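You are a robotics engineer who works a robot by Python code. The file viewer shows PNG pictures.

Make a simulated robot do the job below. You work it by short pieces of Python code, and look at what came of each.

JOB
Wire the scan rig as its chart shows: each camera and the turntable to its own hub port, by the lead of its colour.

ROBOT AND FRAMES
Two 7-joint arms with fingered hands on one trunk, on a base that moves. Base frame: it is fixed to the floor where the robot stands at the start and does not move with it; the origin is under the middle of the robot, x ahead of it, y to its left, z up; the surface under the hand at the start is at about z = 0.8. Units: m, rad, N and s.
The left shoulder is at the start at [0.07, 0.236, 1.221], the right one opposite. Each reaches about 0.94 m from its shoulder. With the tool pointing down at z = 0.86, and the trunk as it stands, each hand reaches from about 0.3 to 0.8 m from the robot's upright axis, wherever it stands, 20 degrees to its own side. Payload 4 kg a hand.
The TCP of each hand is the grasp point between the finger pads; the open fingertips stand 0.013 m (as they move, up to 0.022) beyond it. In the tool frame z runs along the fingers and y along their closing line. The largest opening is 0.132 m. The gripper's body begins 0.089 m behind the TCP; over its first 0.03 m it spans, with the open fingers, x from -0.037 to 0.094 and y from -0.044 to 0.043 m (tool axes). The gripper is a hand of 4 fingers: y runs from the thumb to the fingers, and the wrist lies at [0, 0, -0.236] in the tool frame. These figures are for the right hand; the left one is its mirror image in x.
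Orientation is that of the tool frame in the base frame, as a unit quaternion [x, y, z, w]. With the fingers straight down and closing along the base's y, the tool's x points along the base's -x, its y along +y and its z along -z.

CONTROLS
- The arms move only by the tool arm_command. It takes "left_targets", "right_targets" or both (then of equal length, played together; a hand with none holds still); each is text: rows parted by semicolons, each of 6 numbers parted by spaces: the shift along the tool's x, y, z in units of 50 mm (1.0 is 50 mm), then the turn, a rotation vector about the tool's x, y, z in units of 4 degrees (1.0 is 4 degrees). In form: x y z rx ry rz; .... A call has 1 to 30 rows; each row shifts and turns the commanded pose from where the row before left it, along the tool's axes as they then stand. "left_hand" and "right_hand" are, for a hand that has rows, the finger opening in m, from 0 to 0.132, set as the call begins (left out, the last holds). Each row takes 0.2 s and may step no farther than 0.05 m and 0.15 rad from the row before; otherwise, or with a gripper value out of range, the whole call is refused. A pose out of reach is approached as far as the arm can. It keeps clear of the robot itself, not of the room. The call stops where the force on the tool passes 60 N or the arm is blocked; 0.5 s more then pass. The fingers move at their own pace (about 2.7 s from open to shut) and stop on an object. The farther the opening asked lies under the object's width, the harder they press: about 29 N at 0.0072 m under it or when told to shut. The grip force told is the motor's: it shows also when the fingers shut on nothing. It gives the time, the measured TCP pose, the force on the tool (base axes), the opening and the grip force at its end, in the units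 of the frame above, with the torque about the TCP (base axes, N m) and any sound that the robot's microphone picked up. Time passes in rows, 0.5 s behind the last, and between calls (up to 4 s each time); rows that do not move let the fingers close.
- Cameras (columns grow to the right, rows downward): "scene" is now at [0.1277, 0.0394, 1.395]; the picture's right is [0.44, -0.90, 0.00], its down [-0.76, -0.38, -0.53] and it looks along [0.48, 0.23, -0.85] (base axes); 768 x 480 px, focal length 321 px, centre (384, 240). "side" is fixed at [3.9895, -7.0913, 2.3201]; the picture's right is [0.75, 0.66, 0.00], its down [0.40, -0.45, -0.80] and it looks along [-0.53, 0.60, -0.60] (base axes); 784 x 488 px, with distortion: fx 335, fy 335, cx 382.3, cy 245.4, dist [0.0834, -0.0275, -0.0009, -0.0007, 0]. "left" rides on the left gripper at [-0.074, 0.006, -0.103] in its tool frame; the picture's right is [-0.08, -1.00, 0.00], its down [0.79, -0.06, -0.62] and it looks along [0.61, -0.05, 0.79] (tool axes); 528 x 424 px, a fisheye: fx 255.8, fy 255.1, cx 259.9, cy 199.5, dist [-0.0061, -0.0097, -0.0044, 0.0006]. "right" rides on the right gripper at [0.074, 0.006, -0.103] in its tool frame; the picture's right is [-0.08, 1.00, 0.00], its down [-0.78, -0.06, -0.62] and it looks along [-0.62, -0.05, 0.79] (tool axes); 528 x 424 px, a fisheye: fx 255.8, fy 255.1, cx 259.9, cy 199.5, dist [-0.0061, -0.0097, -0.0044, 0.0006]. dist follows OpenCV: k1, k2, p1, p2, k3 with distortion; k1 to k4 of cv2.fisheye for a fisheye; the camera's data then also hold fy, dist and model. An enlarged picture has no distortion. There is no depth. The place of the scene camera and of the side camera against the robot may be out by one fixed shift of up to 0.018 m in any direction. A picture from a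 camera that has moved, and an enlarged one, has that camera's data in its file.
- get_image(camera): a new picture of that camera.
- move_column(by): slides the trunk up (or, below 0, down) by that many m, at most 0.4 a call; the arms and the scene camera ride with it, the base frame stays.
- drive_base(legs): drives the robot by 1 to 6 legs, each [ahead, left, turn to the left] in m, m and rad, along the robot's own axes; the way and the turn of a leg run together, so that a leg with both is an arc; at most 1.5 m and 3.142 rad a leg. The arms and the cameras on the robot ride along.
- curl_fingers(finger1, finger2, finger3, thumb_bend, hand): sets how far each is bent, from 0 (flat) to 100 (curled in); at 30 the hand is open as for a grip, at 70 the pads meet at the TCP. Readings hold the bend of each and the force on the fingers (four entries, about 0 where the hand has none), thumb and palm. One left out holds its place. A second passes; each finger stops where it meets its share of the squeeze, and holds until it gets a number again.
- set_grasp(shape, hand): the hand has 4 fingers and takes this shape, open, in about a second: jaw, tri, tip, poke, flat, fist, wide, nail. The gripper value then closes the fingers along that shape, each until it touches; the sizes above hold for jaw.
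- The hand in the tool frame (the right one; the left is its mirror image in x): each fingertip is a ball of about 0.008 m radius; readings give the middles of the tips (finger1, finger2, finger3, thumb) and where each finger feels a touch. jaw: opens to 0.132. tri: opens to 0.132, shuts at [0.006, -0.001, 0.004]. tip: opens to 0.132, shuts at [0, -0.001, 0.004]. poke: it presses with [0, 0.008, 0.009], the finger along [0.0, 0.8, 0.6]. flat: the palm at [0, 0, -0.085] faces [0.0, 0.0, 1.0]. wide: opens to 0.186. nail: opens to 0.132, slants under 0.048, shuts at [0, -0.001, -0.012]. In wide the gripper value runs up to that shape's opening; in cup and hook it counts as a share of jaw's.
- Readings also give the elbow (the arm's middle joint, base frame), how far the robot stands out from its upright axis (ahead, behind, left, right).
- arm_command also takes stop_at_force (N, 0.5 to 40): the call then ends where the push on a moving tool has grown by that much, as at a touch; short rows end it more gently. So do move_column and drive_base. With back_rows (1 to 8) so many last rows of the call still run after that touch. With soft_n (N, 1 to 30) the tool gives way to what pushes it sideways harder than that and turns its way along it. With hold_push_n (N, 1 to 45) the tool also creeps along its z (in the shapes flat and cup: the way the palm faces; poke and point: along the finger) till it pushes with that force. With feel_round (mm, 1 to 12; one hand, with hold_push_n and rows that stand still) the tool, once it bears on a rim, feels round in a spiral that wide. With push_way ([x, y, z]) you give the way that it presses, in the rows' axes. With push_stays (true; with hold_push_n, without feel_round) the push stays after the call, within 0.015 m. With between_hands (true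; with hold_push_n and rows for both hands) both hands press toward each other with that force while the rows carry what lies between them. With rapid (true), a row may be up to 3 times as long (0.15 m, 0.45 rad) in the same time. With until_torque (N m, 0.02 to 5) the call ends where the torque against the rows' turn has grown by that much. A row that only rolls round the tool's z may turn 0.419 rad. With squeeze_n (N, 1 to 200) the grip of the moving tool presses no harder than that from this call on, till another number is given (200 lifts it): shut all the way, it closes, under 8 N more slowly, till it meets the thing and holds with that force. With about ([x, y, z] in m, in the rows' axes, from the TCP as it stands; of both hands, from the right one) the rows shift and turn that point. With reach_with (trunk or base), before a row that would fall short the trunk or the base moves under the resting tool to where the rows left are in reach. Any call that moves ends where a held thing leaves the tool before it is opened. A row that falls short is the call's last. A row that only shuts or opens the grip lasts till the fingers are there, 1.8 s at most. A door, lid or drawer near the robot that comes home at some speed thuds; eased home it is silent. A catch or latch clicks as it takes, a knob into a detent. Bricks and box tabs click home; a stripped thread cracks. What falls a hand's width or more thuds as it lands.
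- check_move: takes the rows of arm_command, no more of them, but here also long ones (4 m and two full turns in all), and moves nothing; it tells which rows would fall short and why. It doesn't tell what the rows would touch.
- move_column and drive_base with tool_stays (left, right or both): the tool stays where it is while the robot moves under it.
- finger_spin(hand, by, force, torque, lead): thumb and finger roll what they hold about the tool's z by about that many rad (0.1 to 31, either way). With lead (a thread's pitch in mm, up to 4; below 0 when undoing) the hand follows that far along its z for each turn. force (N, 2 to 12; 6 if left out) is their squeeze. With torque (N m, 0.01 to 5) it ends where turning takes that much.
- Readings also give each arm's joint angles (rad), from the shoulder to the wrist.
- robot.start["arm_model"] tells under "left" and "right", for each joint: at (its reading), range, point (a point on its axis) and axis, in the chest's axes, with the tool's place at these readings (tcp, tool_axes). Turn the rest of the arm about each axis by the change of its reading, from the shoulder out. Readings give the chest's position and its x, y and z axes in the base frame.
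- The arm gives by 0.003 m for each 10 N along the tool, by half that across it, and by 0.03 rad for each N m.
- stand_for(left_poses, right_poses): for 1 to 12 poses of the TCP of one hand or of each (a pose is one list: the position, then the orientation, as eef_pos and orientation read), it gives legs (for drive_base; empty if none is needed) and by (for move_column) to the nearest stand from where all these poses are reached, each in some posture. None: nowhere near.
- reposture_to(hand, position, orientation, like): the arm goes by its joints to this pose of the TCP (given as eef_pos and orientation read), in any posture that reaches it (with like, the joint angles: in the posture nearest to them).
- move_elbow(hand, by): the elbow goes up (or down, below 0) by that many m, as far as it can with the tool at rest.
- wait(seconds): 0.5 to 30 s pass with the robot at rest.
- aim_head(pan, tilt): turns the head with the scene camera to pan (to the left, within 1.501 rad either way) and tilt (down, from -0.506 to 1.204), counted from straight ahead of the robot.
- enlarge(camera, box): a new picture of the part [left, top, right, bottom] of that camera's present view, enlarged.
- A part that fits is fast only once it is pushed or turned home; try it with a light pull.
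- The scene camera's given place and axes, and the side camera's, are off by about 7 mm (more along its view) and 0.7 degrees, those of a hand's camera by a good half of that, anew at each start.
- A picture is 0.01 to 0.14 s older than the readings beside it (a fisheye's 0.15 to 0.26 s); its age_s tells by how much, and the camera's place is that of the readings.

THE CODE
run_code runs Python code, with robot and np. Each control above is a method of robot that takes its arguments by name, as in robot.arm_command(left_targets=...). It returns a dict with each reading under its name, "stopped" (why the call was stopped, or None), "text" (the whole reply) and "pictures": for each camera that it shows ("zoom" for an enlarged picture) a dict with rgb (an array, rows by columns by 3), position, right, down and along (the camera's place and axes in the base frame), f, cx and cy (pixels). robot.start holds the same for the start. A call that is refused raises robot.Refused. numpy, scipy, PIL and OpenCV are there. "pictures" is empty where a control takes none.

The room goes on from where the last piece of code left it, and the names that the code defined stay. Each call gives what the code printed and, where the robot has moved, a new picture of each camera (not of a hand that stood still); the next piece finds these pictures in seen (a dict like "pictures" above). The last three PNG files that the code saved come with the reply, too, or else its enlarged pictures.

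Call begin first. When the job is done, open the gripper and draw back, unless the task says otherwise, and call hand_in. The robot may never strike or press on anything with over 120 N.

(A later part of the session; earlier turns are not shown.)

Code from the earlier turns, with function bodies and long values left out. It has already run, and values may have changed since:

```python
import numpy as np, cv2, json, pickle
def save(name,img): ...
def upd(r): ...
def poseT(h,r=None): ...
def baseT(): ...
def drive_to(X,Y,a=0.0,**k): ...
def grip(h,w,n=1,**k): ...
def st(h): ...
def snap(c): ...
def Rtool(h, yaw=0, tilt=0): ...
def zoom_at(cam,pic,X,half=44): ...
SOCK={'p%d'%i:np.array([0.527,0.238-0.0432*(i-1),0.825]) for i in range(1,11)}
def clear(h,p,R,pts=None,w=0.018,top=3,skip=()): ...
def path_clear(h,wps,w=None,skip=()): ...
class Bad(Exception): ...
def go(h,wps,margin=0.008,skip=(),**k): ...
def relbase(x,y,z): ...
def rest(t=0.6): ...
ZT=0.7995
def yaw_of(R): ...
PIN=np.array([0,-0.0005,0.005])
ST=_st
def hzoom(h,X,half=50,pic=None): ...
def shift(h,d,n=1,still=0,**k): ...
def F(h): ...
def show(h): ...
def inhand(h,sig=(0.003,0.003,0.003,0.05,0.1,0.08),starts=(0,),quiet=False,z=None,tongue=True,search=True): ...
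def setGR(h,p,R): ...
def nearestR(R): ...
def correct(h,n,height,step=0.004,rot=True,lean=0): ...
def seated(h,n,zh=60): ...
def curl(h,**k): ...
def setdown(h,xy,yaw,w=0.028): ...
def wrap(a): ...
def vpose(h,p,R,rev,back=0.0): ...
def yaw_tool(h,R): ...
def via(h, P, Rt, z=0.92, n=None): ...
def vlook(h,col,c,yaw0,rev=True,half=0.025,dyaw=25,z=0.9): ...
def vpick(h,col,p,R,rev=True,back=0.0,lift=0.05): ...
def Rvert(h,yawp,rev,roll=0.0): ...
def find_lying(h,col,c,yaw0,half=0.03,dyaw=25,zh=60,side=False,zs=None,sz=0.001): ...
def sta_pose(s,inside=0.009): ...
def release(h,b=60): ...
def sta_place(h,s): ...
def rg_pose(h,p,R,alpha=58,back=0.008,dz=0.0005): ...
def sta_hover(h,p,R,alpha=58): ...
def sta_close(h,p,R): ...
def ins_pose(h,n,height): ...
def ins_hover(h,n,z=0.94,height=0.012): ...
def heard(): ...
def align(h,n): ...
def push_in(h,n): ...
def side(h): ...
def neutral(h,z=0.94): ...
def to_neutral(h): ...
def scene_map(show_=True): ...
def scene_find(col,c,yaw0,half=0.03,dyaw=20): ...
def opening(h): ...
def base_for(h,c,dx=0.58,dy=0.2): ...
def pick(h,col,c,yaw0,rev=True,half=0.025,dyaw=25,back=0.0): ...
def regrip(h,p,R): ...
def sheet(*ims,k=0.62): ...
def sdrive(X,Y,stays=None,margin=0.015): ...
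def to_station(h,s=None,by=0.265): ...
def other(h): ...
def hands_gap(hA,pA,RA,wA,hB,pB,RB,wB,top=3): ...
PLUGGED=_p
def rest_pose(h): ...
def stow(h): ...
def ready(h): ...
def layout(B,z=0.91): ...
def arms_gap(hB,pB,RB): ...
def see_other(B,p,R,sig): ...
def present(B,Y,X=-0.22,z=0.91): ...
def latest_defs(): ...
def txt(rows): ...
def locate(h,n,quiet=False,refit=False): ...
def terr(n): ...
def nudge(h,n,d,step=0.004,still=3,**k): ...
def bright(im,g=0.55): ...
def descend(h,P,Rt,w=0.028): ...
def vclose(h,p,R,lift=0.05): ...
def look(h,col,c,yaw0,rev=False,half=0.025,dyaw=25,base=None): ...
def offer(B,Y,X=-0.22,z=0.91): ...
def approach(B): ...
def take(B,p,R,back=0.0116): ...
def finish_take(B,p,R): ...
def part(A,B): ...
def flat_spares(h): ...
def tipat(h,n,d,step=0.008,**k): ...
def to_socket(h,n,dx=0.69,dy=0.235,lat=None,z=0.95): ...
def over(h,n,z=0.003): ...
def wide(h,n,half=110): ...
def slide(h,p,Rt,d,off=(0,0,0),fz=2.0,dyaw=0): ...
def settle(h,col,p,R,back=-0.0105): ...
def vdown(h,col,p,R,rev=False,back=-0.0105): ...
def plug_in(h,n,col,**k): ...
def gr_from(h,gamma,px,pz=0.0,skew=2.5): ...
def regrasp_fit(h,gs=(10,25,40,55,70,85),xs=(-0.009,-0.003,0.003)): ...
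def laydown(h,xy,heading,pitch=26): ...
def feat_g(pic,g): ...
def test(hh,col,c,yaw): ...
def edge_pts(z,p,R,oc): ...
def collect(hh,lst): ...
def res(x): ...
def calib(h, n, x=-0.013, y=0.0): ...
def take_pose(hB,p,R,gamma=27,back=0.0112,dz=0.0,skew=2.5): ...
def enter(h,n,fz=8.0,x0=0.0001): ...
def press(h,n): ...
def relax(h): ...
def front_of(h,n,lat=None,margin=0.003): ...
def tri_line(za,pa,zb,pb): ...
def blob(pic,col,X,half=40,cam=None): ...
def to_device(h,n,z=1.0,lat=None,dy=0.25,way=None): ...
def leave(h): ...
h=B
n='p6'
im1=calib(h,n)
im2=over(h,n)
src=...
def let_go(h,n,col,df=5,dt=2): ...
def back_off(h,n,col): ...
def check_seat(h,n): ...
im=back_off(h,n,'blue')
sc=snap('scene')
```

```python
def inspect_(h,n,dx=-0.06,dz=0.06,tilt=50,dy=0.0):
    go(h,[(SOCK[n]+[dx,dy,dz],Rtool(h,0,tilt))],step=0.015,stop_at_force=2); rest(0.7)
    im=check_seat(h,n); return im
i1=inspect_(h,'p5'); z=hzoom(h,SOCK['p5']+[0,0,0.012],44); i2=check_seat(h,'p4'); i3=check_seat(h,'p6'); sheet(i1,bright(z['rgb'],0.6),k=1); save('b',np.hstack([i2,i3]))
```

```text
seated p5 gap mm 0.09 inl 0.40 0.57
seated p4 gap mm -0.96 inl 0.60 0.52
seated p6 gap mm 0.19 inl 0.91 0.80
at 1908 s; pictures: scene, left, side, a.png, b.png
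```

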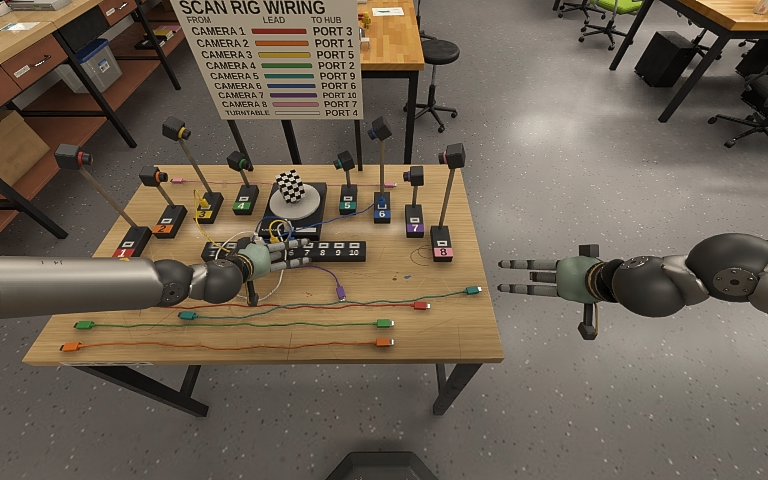

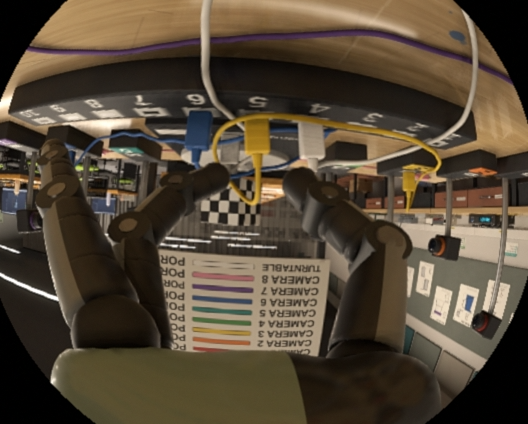

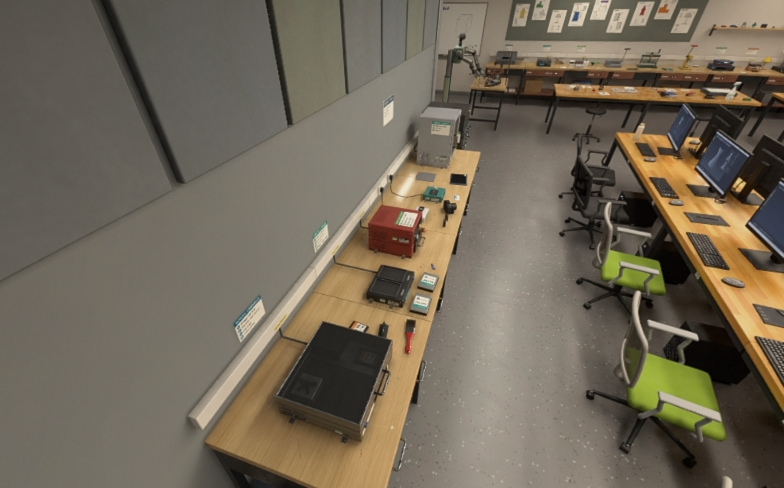

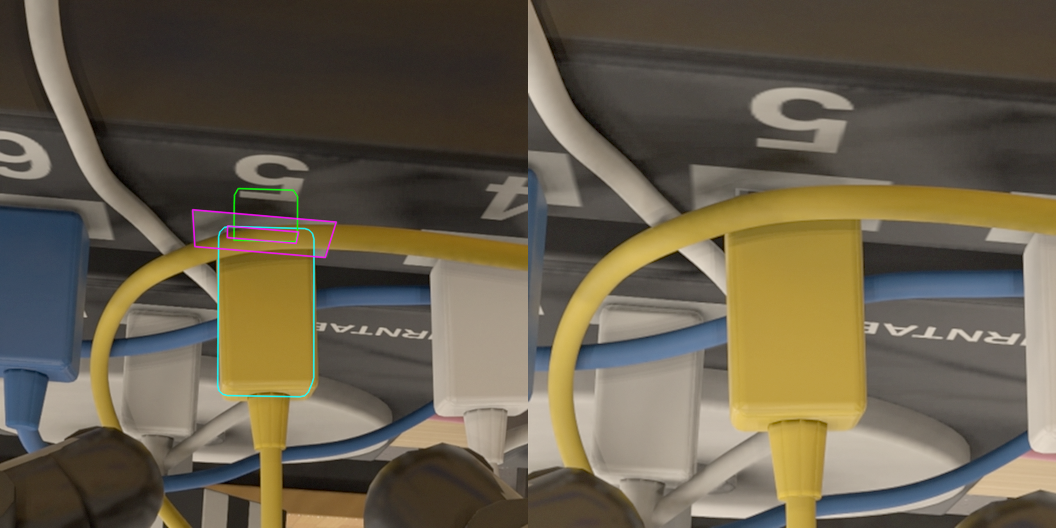

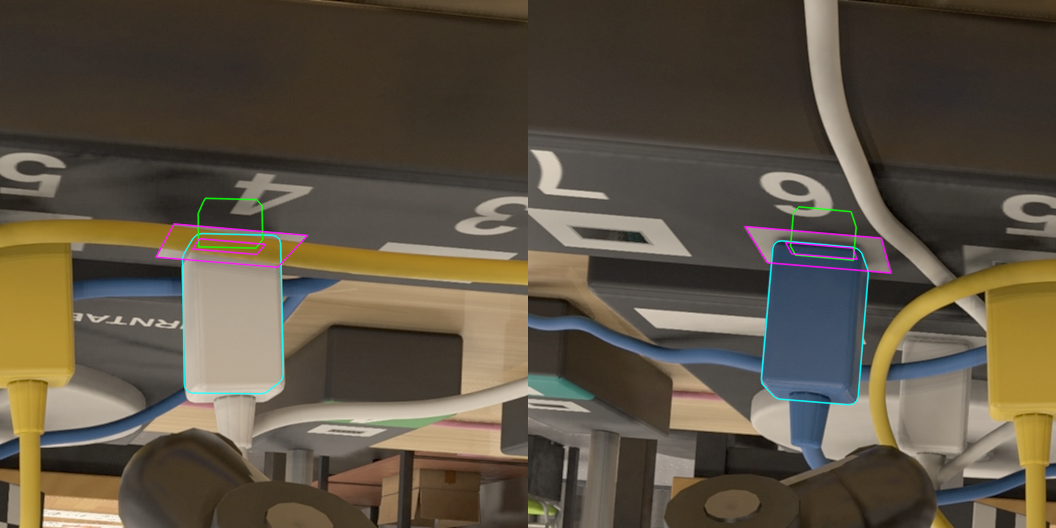

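```python
leave('left'); stow('left'); stow('right')
sdrive(-0.24,-1.15); upd(robot.aim_head(pan=0.0,tilt=0.7)); r=drive_to(0.35,-1.3,0.0); print(r['stopped'],baseT())
r=drive_to(0.95,-1.3,0.0); r=drive_to(0.95,-1.3,np.pi/2); print(r['stopped'],baseT()); upd(robot.aim_head(pan=0.15,tilt=0.75)); st('left'); st('right')
```

```text
None [ 0.3349 -1.2942  0.0133]
None [ 0.9465 -1.2992  1.5723]
left p [ 0.6106 -0.803   0.9801] z [-0.0031  0.5747 -0.8183] y [ 1.      0.0003 -0.0036] w 0.0281 gf 0.1 F [-0.5 -0.1 -0.3] q [1.58, 1.372, -2.033, 2.25, -0.682, -0.686, 0.574] elb [ 0.38 -1.13  1.34]
right p [ 1.294  -0.8052  0.9804] z [ 0.      0.574  -0.8188] y [-1.      0.0021  0.0014] w 0.1188 gf 0.0 F [0.9 0.3 0.2] q [1.651, 1.382, -2.114, 2.25, -0.66, -0.672, 0.562] elb [ 1.52 -1.14  1.35]
at 1937 s; pictures: scene, right, left, side
```

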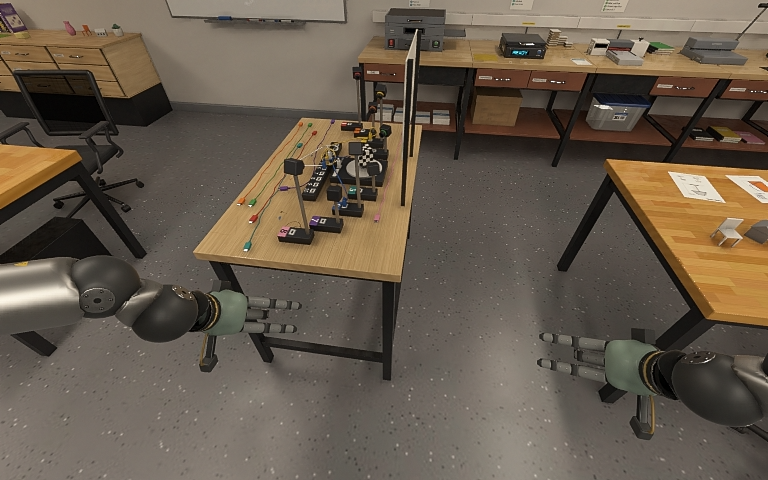

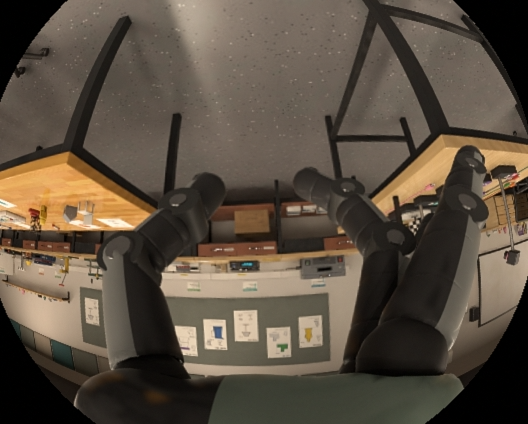

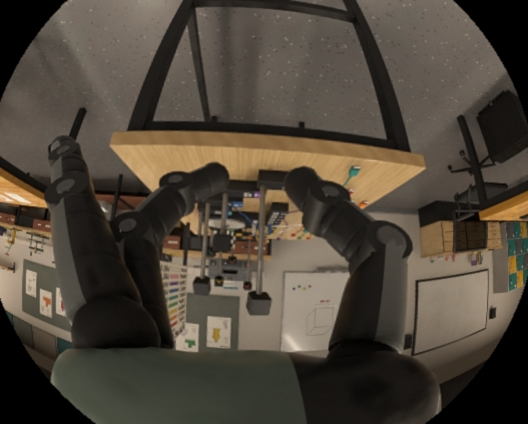

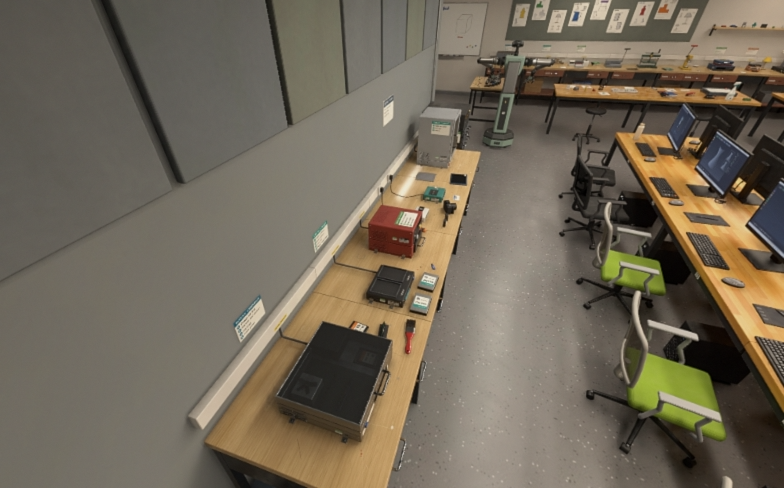

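```python
h='left'
go(h,[(relbase(0.50,0.23,0.95),Rtool(h,90,25))])
r=drive_to(1.03,-0.97,np.pi/2); print(r['stopped'],baseT()); st(h)
Rt=Rtool(h,90,12); P=np.array([0.792,-0.275,0.87]); W=[(np.array([0.80,-0.36,0.90]),Rtool(h,90,18)),(P,Rt)]
print(path_clear(h,W), clear(h,np.array([0.79,-0.26,0.815]),Rt,w=0.028,top=4,skip=('table',)))
go(h,W,w=0.028,stop_at_force=3); rest(); st(h)
p,R,im=find_lying(h,'pink',(0.79,-0.255),-90,0.03,20); save('a',im)
```

```text
None [ 1.0307 -0.9715  1.5723]
left p [ 0.7994 -0.4662  0.9474] z [ 0.0008  0.4201 -0.9075] y [ 1.     -0.0015  0.0002] w 0.0281 gf 0.0 F [-1.2 -0.1 -0.7] q [1.59, 0.925, -2.004, 2.157, -1.014, -0.616, 1.11] elb [ 0.54 -0.66  1.34]
(0.0231, 'head6', 'wrist', 1, np.float64(1.0)) [(0.0074, 'stand6', 'thumb'), (0.0132, 'head6', 'wrist'), (0.0205, 'pole6', 'thumb'), (0.0514, 'lens6', 'wrist')]
left p [ 0.7921 -0.2759  0.8716] z [ 0.0045  0.2129 -0.9771] y [ 1.     -0.002   0.0042] w 0.0281 gf 0.0 F [-0.3  0.3  0. ] q [1.457, 0.447, -1.977, 1.044, -0.946, 0.005, 0.661] elb [ 0.67 -0.58  1.3 ]
pink p [ 0.789  -0.2582  0.8064] yaw -92.2 inl 0.94 score 0.90
at 1952 s; pictures: scene, right, left, side, a.png
```

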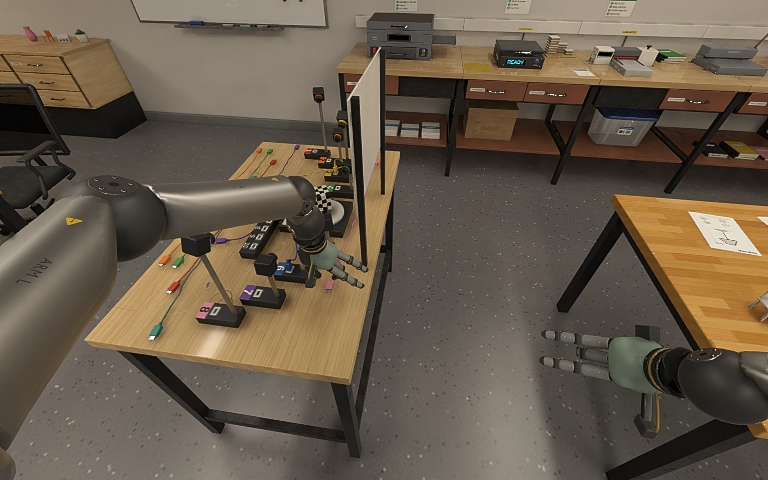

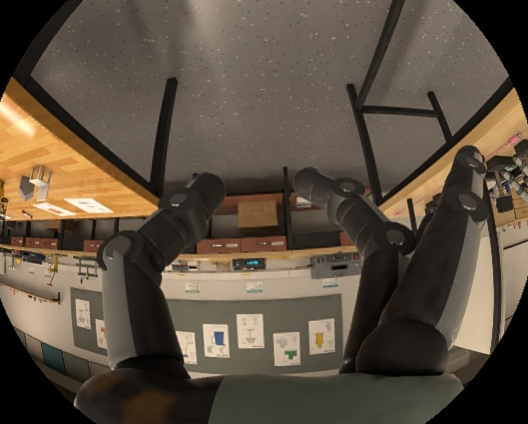

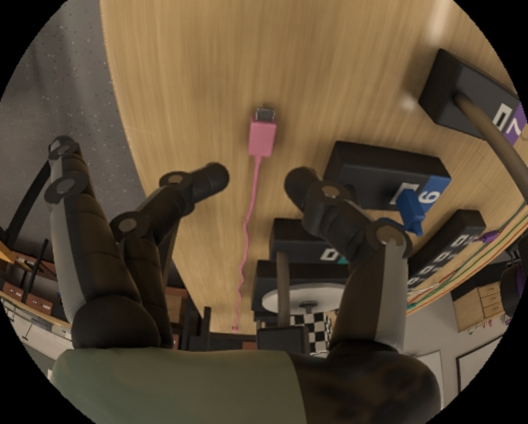

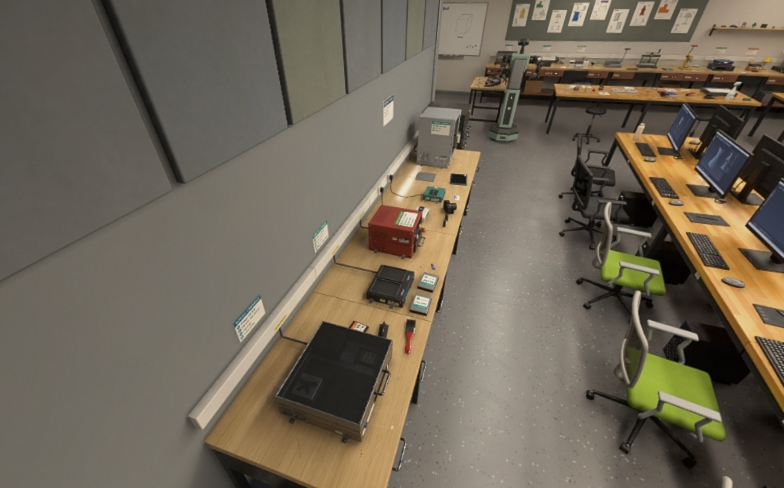

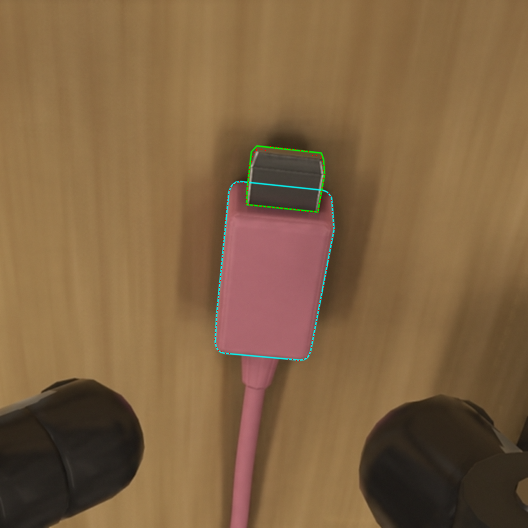

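```python
Rt=Rtool(h,88,12); g=p+0.004*R[:,0]; g[2]=ZT+0.0105; P=g-Rt@PIN; print(clear(h,P,Rt,w=0.028,top=3,skip=('table',)))
go(h,[(P+[0,0,0.016],Rt)],margin=0.003,step=0.01,stop_at_force=3); shift(h,[0,0,-0.011],3,2,stop_at_force=3)
p,R,im1=settle(h,'pink',p,R,back=-0.004)
grip(h,0.0,6,squeeze_n=6); grip(h,0.0,4,squeeze_n=12); show(h); setGR(h,p,R); inhand(h,sig=(0.003,0.003,0.001,0.03,0.03,0.08))
shift(h,[0,0,0.004],2,1); flat_spares(h); print(F(h).round(1))
r=shift(h,[0.012,-0.165,0],28,2,stop_at_force=2.5); print(r['stopped'],F(h).round(1)); im2=inhand(h,search=False); show(h); sheet(im1,im2,k=0.7)
```

```text
[(0.0077, 'stand6', 'thumb'), (0.0139, 'head6', 'wrist'), (0.0216, 'pole6', 'thumb')]
pink p [ 0.7882 -0.2583  0.8077] yaw -91.8 inl 0.99 score 0.91
pink p [ 0.7901 -0.2581  0.8063] yaw -91.9 inl 0.99 score 0.92
pink p [ 0.7893 -0.2582  0.8068] yaw -92.0 inl 0.98 score 0.90
down: heights [10.8 11.9] ff [0.0, 3.1, 0.1, 0.0, 3.9, 0.0] F [-0.5 -2.   6.9] tips in plug [[5.6, 21.4, 3.6], [6.2, -22.6, 4.7]]
Traceback (most recent call last):
  File "code180", line 3, in <module>
    p,R,im1=settle(h,'pink',p,R,back=-0.004)
            ~~~~~~^^^^^^^^^^^^^^^^^^^^^^^^^^
Bad: fingers not well placed
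at 1964 s; pictures: scene, left, side, a.png
```

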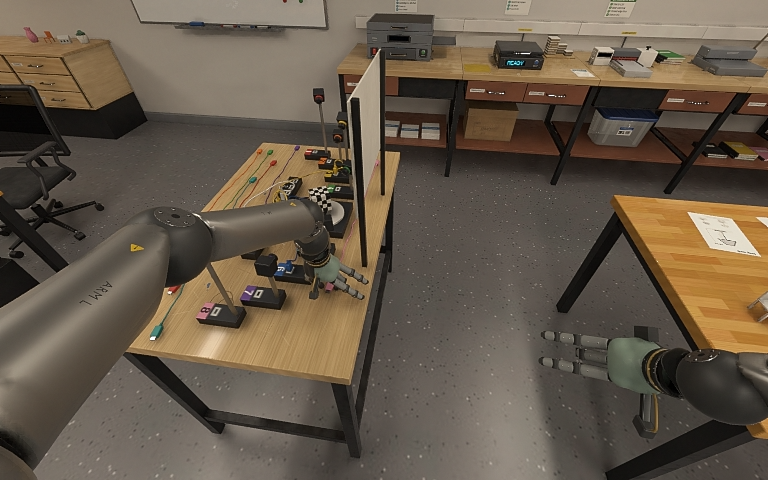

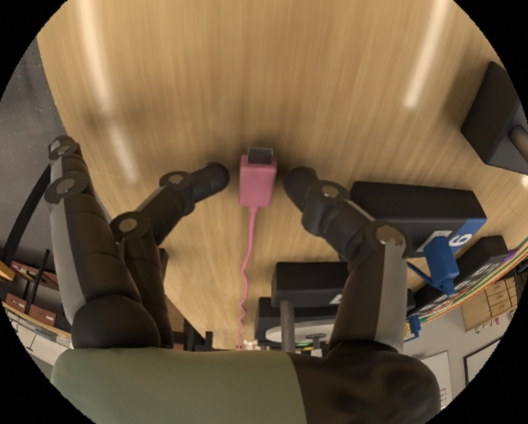

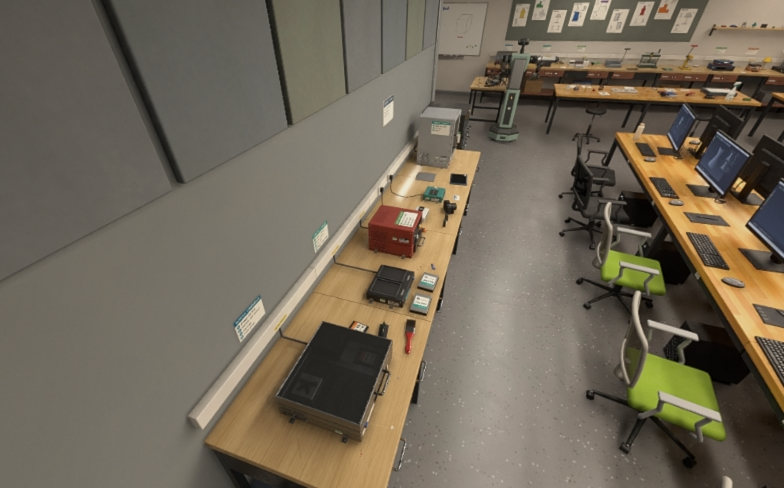

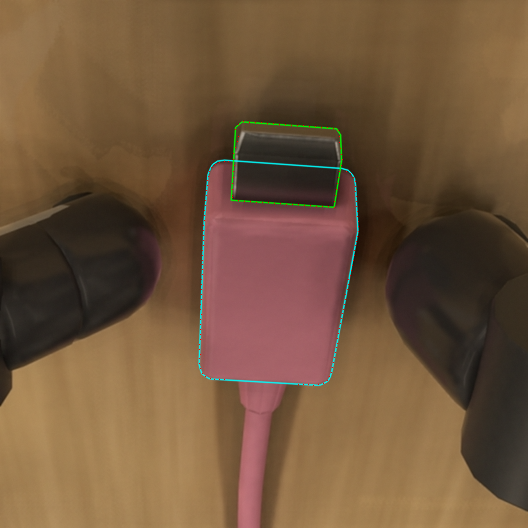

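```python
p,R,_=find_lying(h,'pink',p,yaw_of(R),0)
grip(h,0.0,6,squeeze_n=6); grip(h,0.0,4,squeeze_n=16); show(h); setGR(h,p,R); inhand(h,sig=(0.003,0.003,0.001,0.03,0.03,0.08))
shift(h,[0,0,0.006],2,1); flat_spares(h); print(F(h).round(1))
r=shift(h,[0.012,-0.165,0],28,2,stop_at_force=2.5); print(r['stopped'],F(h).round(1)); im2=inhand(h,search=False); show(h); save('a',im2)
```

```text
pink p [ 0.7893 -0.2583  0.8069] yaw -92.0 inl 0.99 score 0.91
left tip w 0.0143 bend [23.0, 68.0, 23.0, 65.0] ff [0.7, 13.5, 0.0, 0.1, 18.2, 0.0] tips [[-0.023, 0.0825, 0.0024], [-0.0013, 0.0129, 0.0043], [0.0231, 0.0809, 0.0025], [0.0, -0.0181, 0.003]]
inhand: pinch in plug [5.  1.2 3.4] gamma 102.1 change [-0.2 -2.1 -0.6] [-1.6  0.4 -0.6] inl 0.98 score 0.90
[ 0.6  0.3 -0.1]
None [-0.1 -0.   0.1]
inhand: pinch in plug [5.1 1.  4. ] gamma 102.5 change [-0.1  0.1 -0.5] [-0.5 -0.3  0.2] inl 0.97 score 0.88
left fingers w 0.1094 bend [1.0, 67.0, 0.0, 65.0] ff [0.0, 7.0, 0.0, 0.0, 7.1, 0.0] tips [[-0.0231, 0.1034, -0.0127], [0.0006, 0.0126, 0.0053], [0.023, 0.1029, -0.0133], [0.0, -0.0181, 0.003]]
at 1977 s; pictures: scene, left, side, a.png
```

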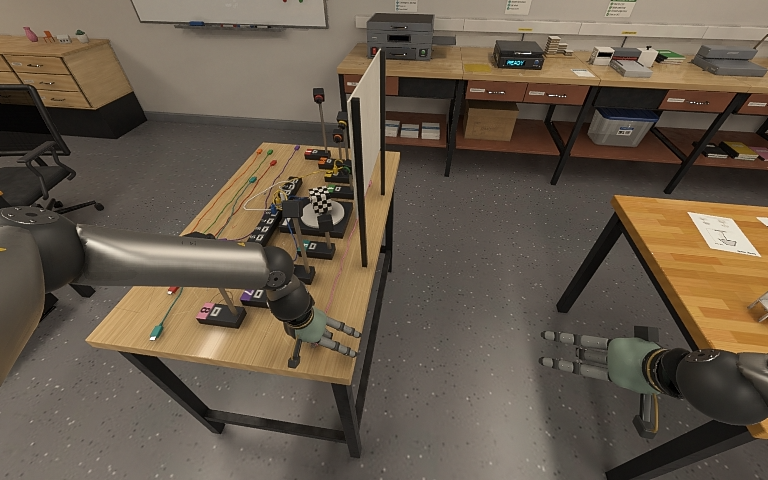

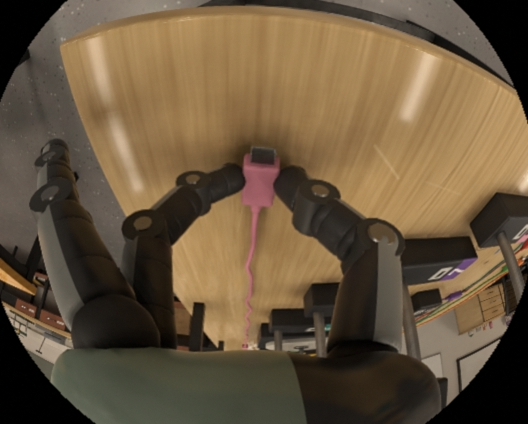

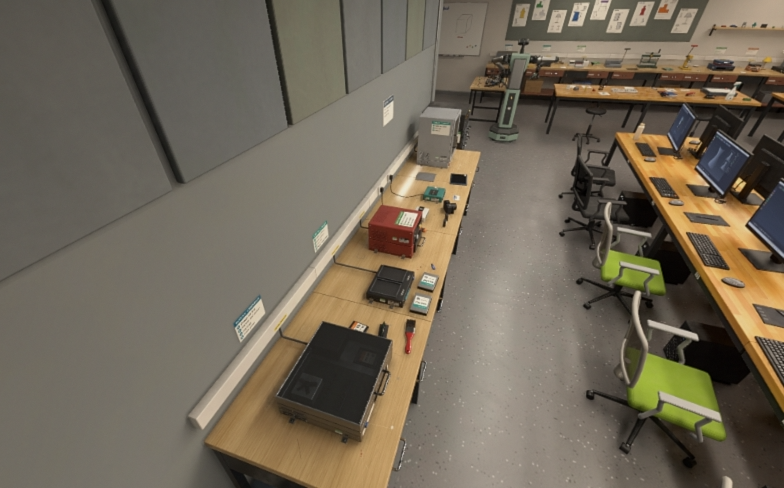

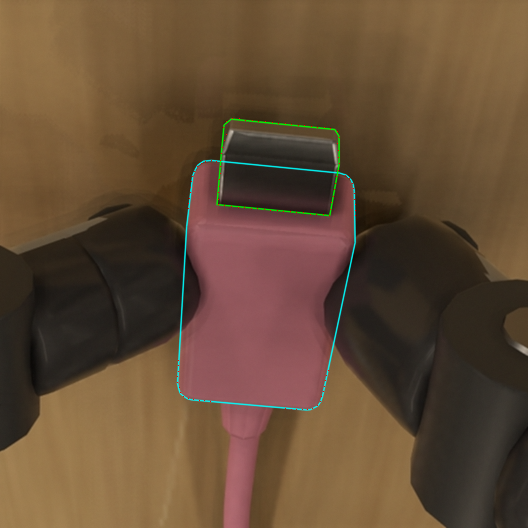

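```python
shift(h,[0,0,-0.003],2,2,stop_at_force=2)
for i in range(8):
    if F(h)[2]>1.0: break
    shift(h,[0,0,-0.0007],1,2)
release(h,60); shift(h,[0,0,0.04],4,2); rest()
p,R,im=find_lying(h,'pink',(0.801,-0.423),-92,0.02,20)
upd(robot.set_grasp(shape='tip',hand=h)); P,Rt=vpose(h,p,R,False); go(h,[(P+[0,0,0.045],Rt)],w=0.028); rest()
p,R,im=find_lying(h,'pink',p,yaw_of(R),0.01,10)
p,R,im1=vdown(h,'pink',p,R,back=-0.0105); im2=vclose(h,p,R,lift=0.04); sheet(im1,im2,k=0.7)
```

```text
> stopped in row 3 (left hand): the held thing left the tool
pink p [ 0.7985 -0.4255  0.807 ] yaw -92.2 inl 0.99 score 0.90
pink p [ 0.7966 -0.4262  0.8064] yaw -92.3 inl 0.90 score 0.84
pink p [ 0.7975 -0.4253  0.8068] yaw -92.3 inl 0.93 score 0.86
pink p [ 0.7985 -0.425   0.8055] yaw -92.3 inl 0.98 score 0.90
pink p [ 0.7977 -0.4261  0.8056] yaw -92.4 inl 0.98 score 0.89
down: heights [ 9.1 11.7] ff [0.0, 5.1, 0.0, 0.0, 3.1, 0.0] F [-0.4 -1.2  8.1] tips in plug [[10.5, 23.3, 3.0], [11.1, -21.2, 5.6]]
inhand: pinch in plug [10.4  1.3  2.3] gamma 90.3 change [-1.1 -1.7  1.6] [-1.6  0.2 -1.2] inl 0.98 score 0.87
inhand: pinch in plug [11.5  1.   4.1] gamma 89.8 change [-1.1  0.3 -1.7] [-0.   0.5  0. ] inl 0.94 score 0.84
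ff [0.0, 15.7, 0.0, 0.0, 15.8, 0.0] open 0.0123 F [-0.   0.2 -0.2]
at 2008 s; pictures: scene, left, side, a.png
```

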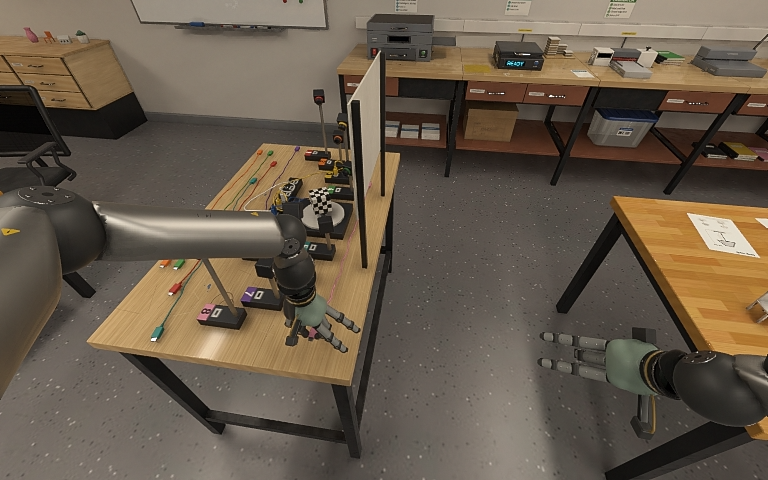

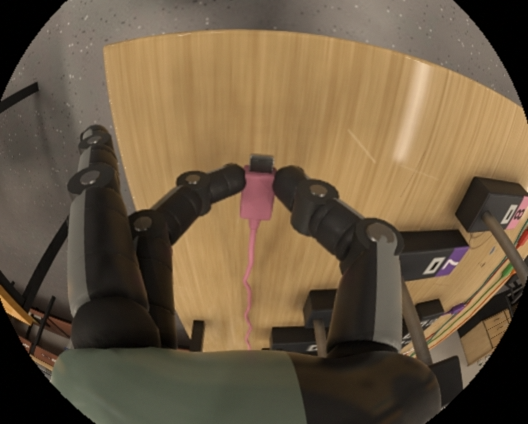

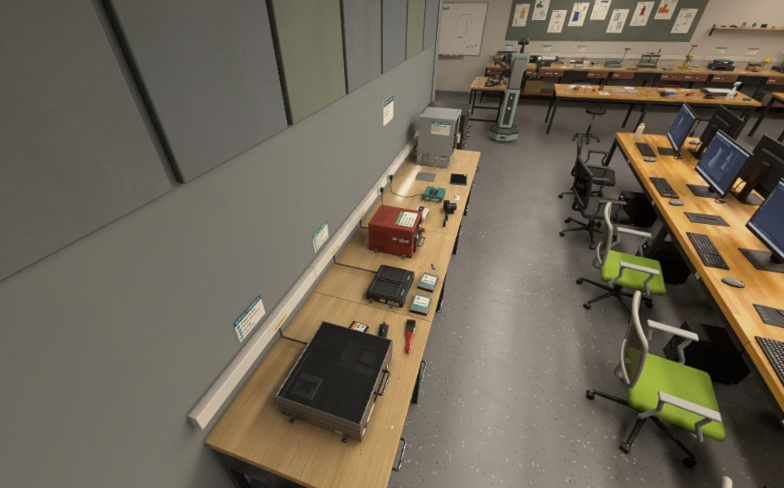

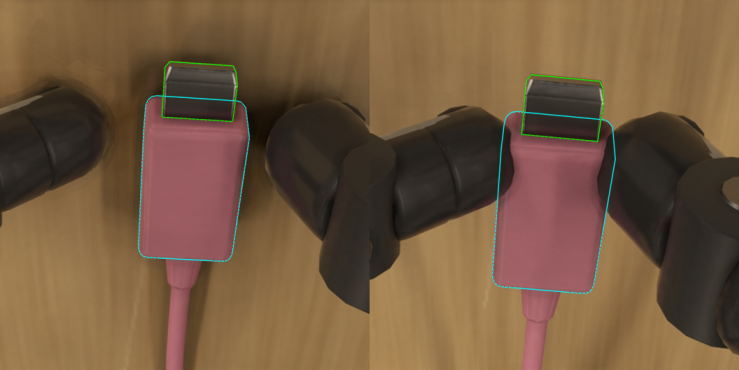

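```python
go(h,[(np.array([0.812,-0.47,0.95]),Rtool(h,90,10)),(np.array([0.815,-0.48,1.03]),Rtool(h,90,25))],step=0.01,stop_at_force=2)
r=drive_to(1.03,-1.24,np.pi/2,stop_at_force=2); print(r['stopped'],baseT()); upd(robot.aim_head(pan=0.2,tilt=0.55)); st(h)
sc=snap('scene'); save('a',zoom_at('scene',sc,[0.8,-0.25,0.88],(128,80))['rgb'])
```

```text
None [ 1.0318 -1.2345  1.5733]
left p [ 0.8143 -0.7462  1.0283] z [-0.0016  0.4204 -0.9073] y [ 1.     -0.0025 -0.0029] w 0.0907 gf 15.6 F [-0.4  0.2  0. ] q [1.752, 0.894, -1.922, 2.302, -1.255, -0.48, 1.358] elb [ 0.54 -0.93  1.39]
at 2023 s; pictures: scene, right, left, side, a.png
```

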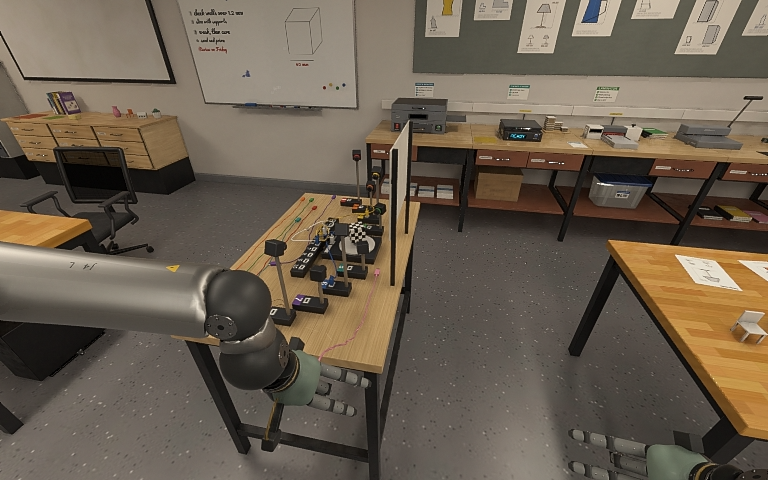

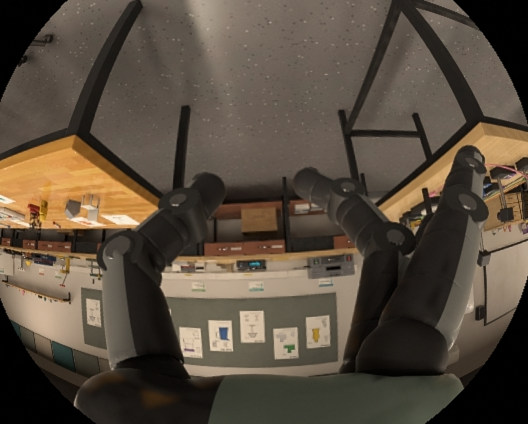

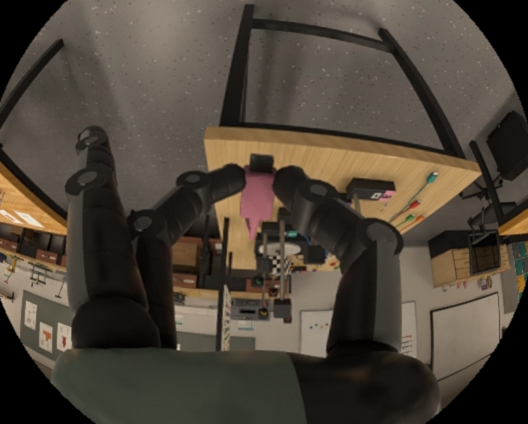

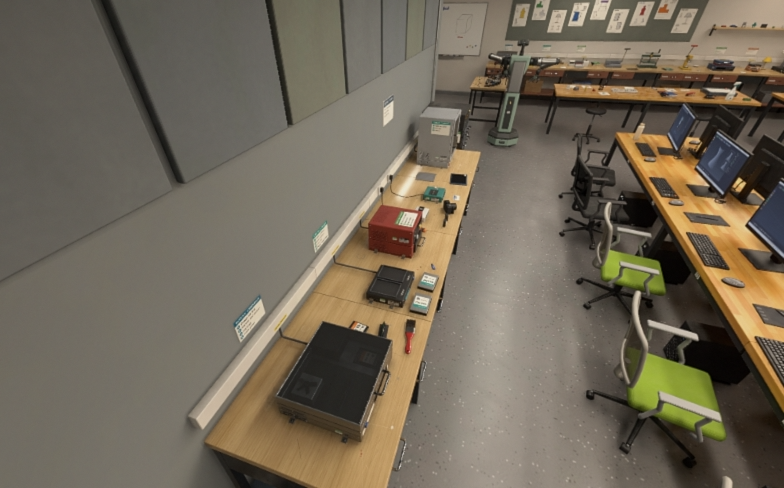

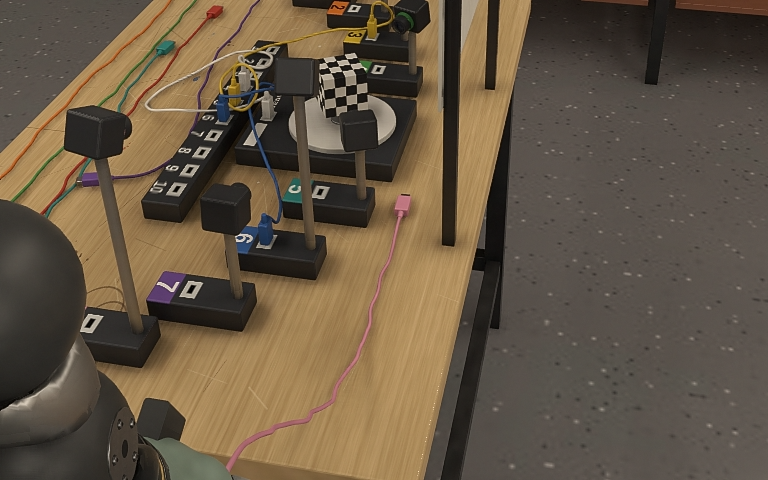

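```python
r=upd(robot.move_column(by=float(1.45-ST['r']['chest position'][2]),stop_at_force=2)); print(ST['r']['chest position'])
go(h,[(np.array([0.815,-0.72,1.25]),Rtool(h,90,45)),(np.array([0.815,-0.70,1.36]),Rtool(h,90,55))],step=0.008,rstep=0.04,stop_at_force=2); rest(); st(h); show(h)
sc=snap('scene'); za=zoom_at('scene',sc,[0.8,-0.35,0.88],(128,80)); save('a',za['rgb'])
```

```text
[1.4284, -0.7315, 1.4501]
left p [ 0.8153 -0.7008  1.3596] z [-0.0017  0.8159 -0.5781] y [ 1.     -0.0023 -0.0062] w 0.0916 gf 15.6 F [ 0.3 -0.2 -0.2] q [2.194, 0.929, -1.758, 2.517, -1.47, -0.483, 1.58] elb [ 0.54 -0.97  1.58]
left fingers w 0.0916 bend [16.0, 68.0, 0.0, 65.0] ff [0.1, 15.7, 0.1, 0.0, 15.6, 0.0] tips [[-0.0236, 0.0867, 0.0005], [-0.0004, 0.0121, 0.0052], [0.0233, 0.1033, -0.0135], [-0.0001, -0.0167, 0.0027]]
at 2041 s; pictures: scene, right, left, side, a.png
```

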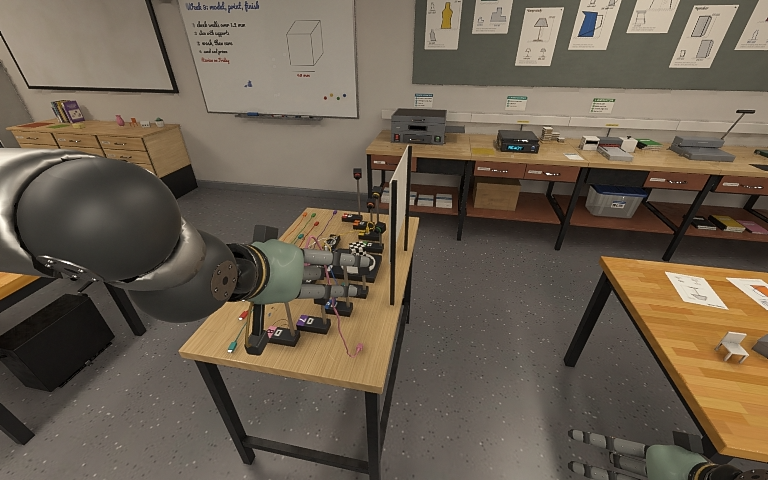

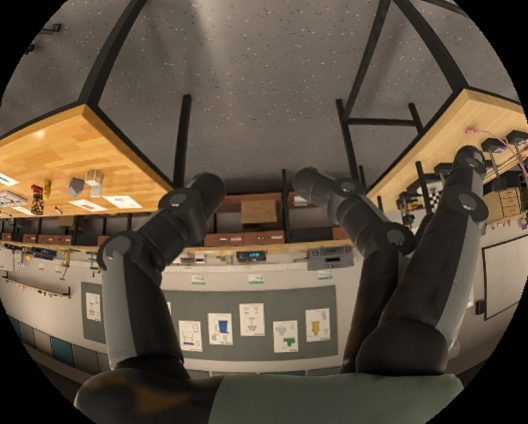

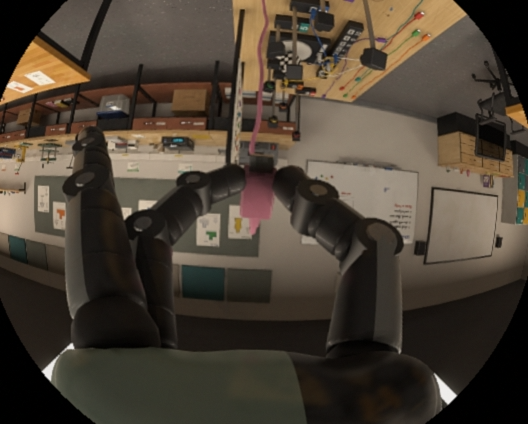

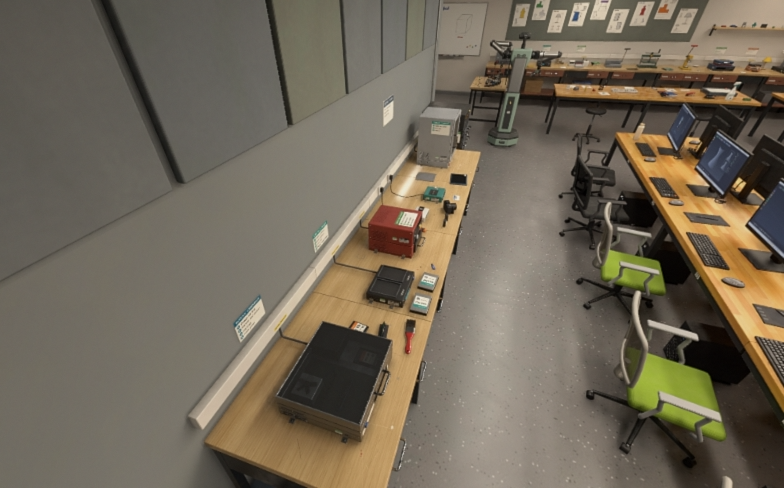

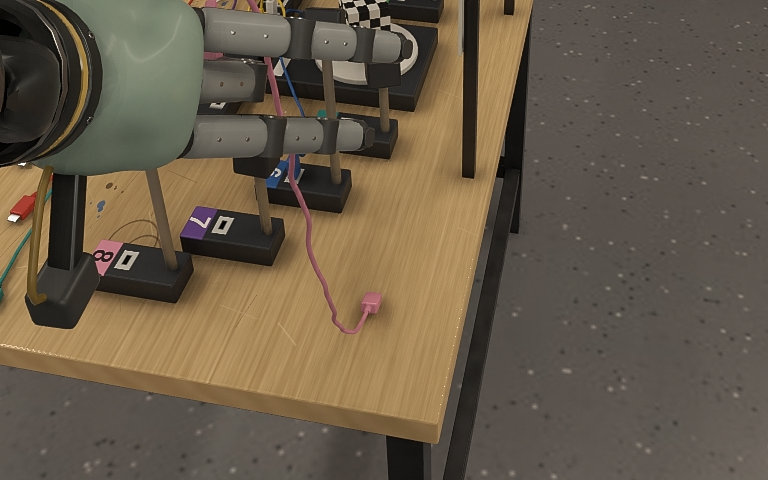

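```python
go(h,[(np.array([0.82,-0.58,1.41]),Rtool(h,90,62))],step=0.008,rstep=0.04,stop_at_force=2)
r=drive_to(1.03,-1.12,np.pi/2,stop_at_force=2); p0,R0=poseT(h); print(p0)
go(h,[(np.array([0.822,-0.455,1.47]),Rtool(h,90,65)),(np.array([0.822,-0.455,1.565]),Rtool(h,90,68))],step=0.004,rstep=0.03,stop_at_force=2); rest(4); st(h); show(h)
upd(robot.aim_head(pan=0.3,tilt=0.65))
sc=snap('scene'); za=zoom_at('scene',sc,[0.8,-0.40,0.88],(128,80)); save('a',za['rgb'])
```

```text
[ 0.82   -0.4604  1.4107]
left p [ 0.8193 -0.4563  1.5648] z [ 0.0014  0.925  -0.3801] y [ 1.     -0.0018 -0.0006] w 0.0916 gf 16.0 F [-0.  -0.2 -0.4] q [2.438, 0.805, -1.805, 1.969, -1.223, -0.38, 1.126] elb [ 0.56 -0.87  1.64]
left fingers w 0.0916 bend [16.0, 68.0, 0.0, 65.0] ff [0.0, 15.8, 0.0, 0.1, 15.8, 0.0] tips [[-0.0236, 0.0867, 0.0005], [-0.0004, 0.0121, 0.0052], [0.0233, 0.1033, -0.0135], [-0.0001, -0.0167, 0.0027]]
at 2066 s; pictures: scene, right, left, side, a.png
```

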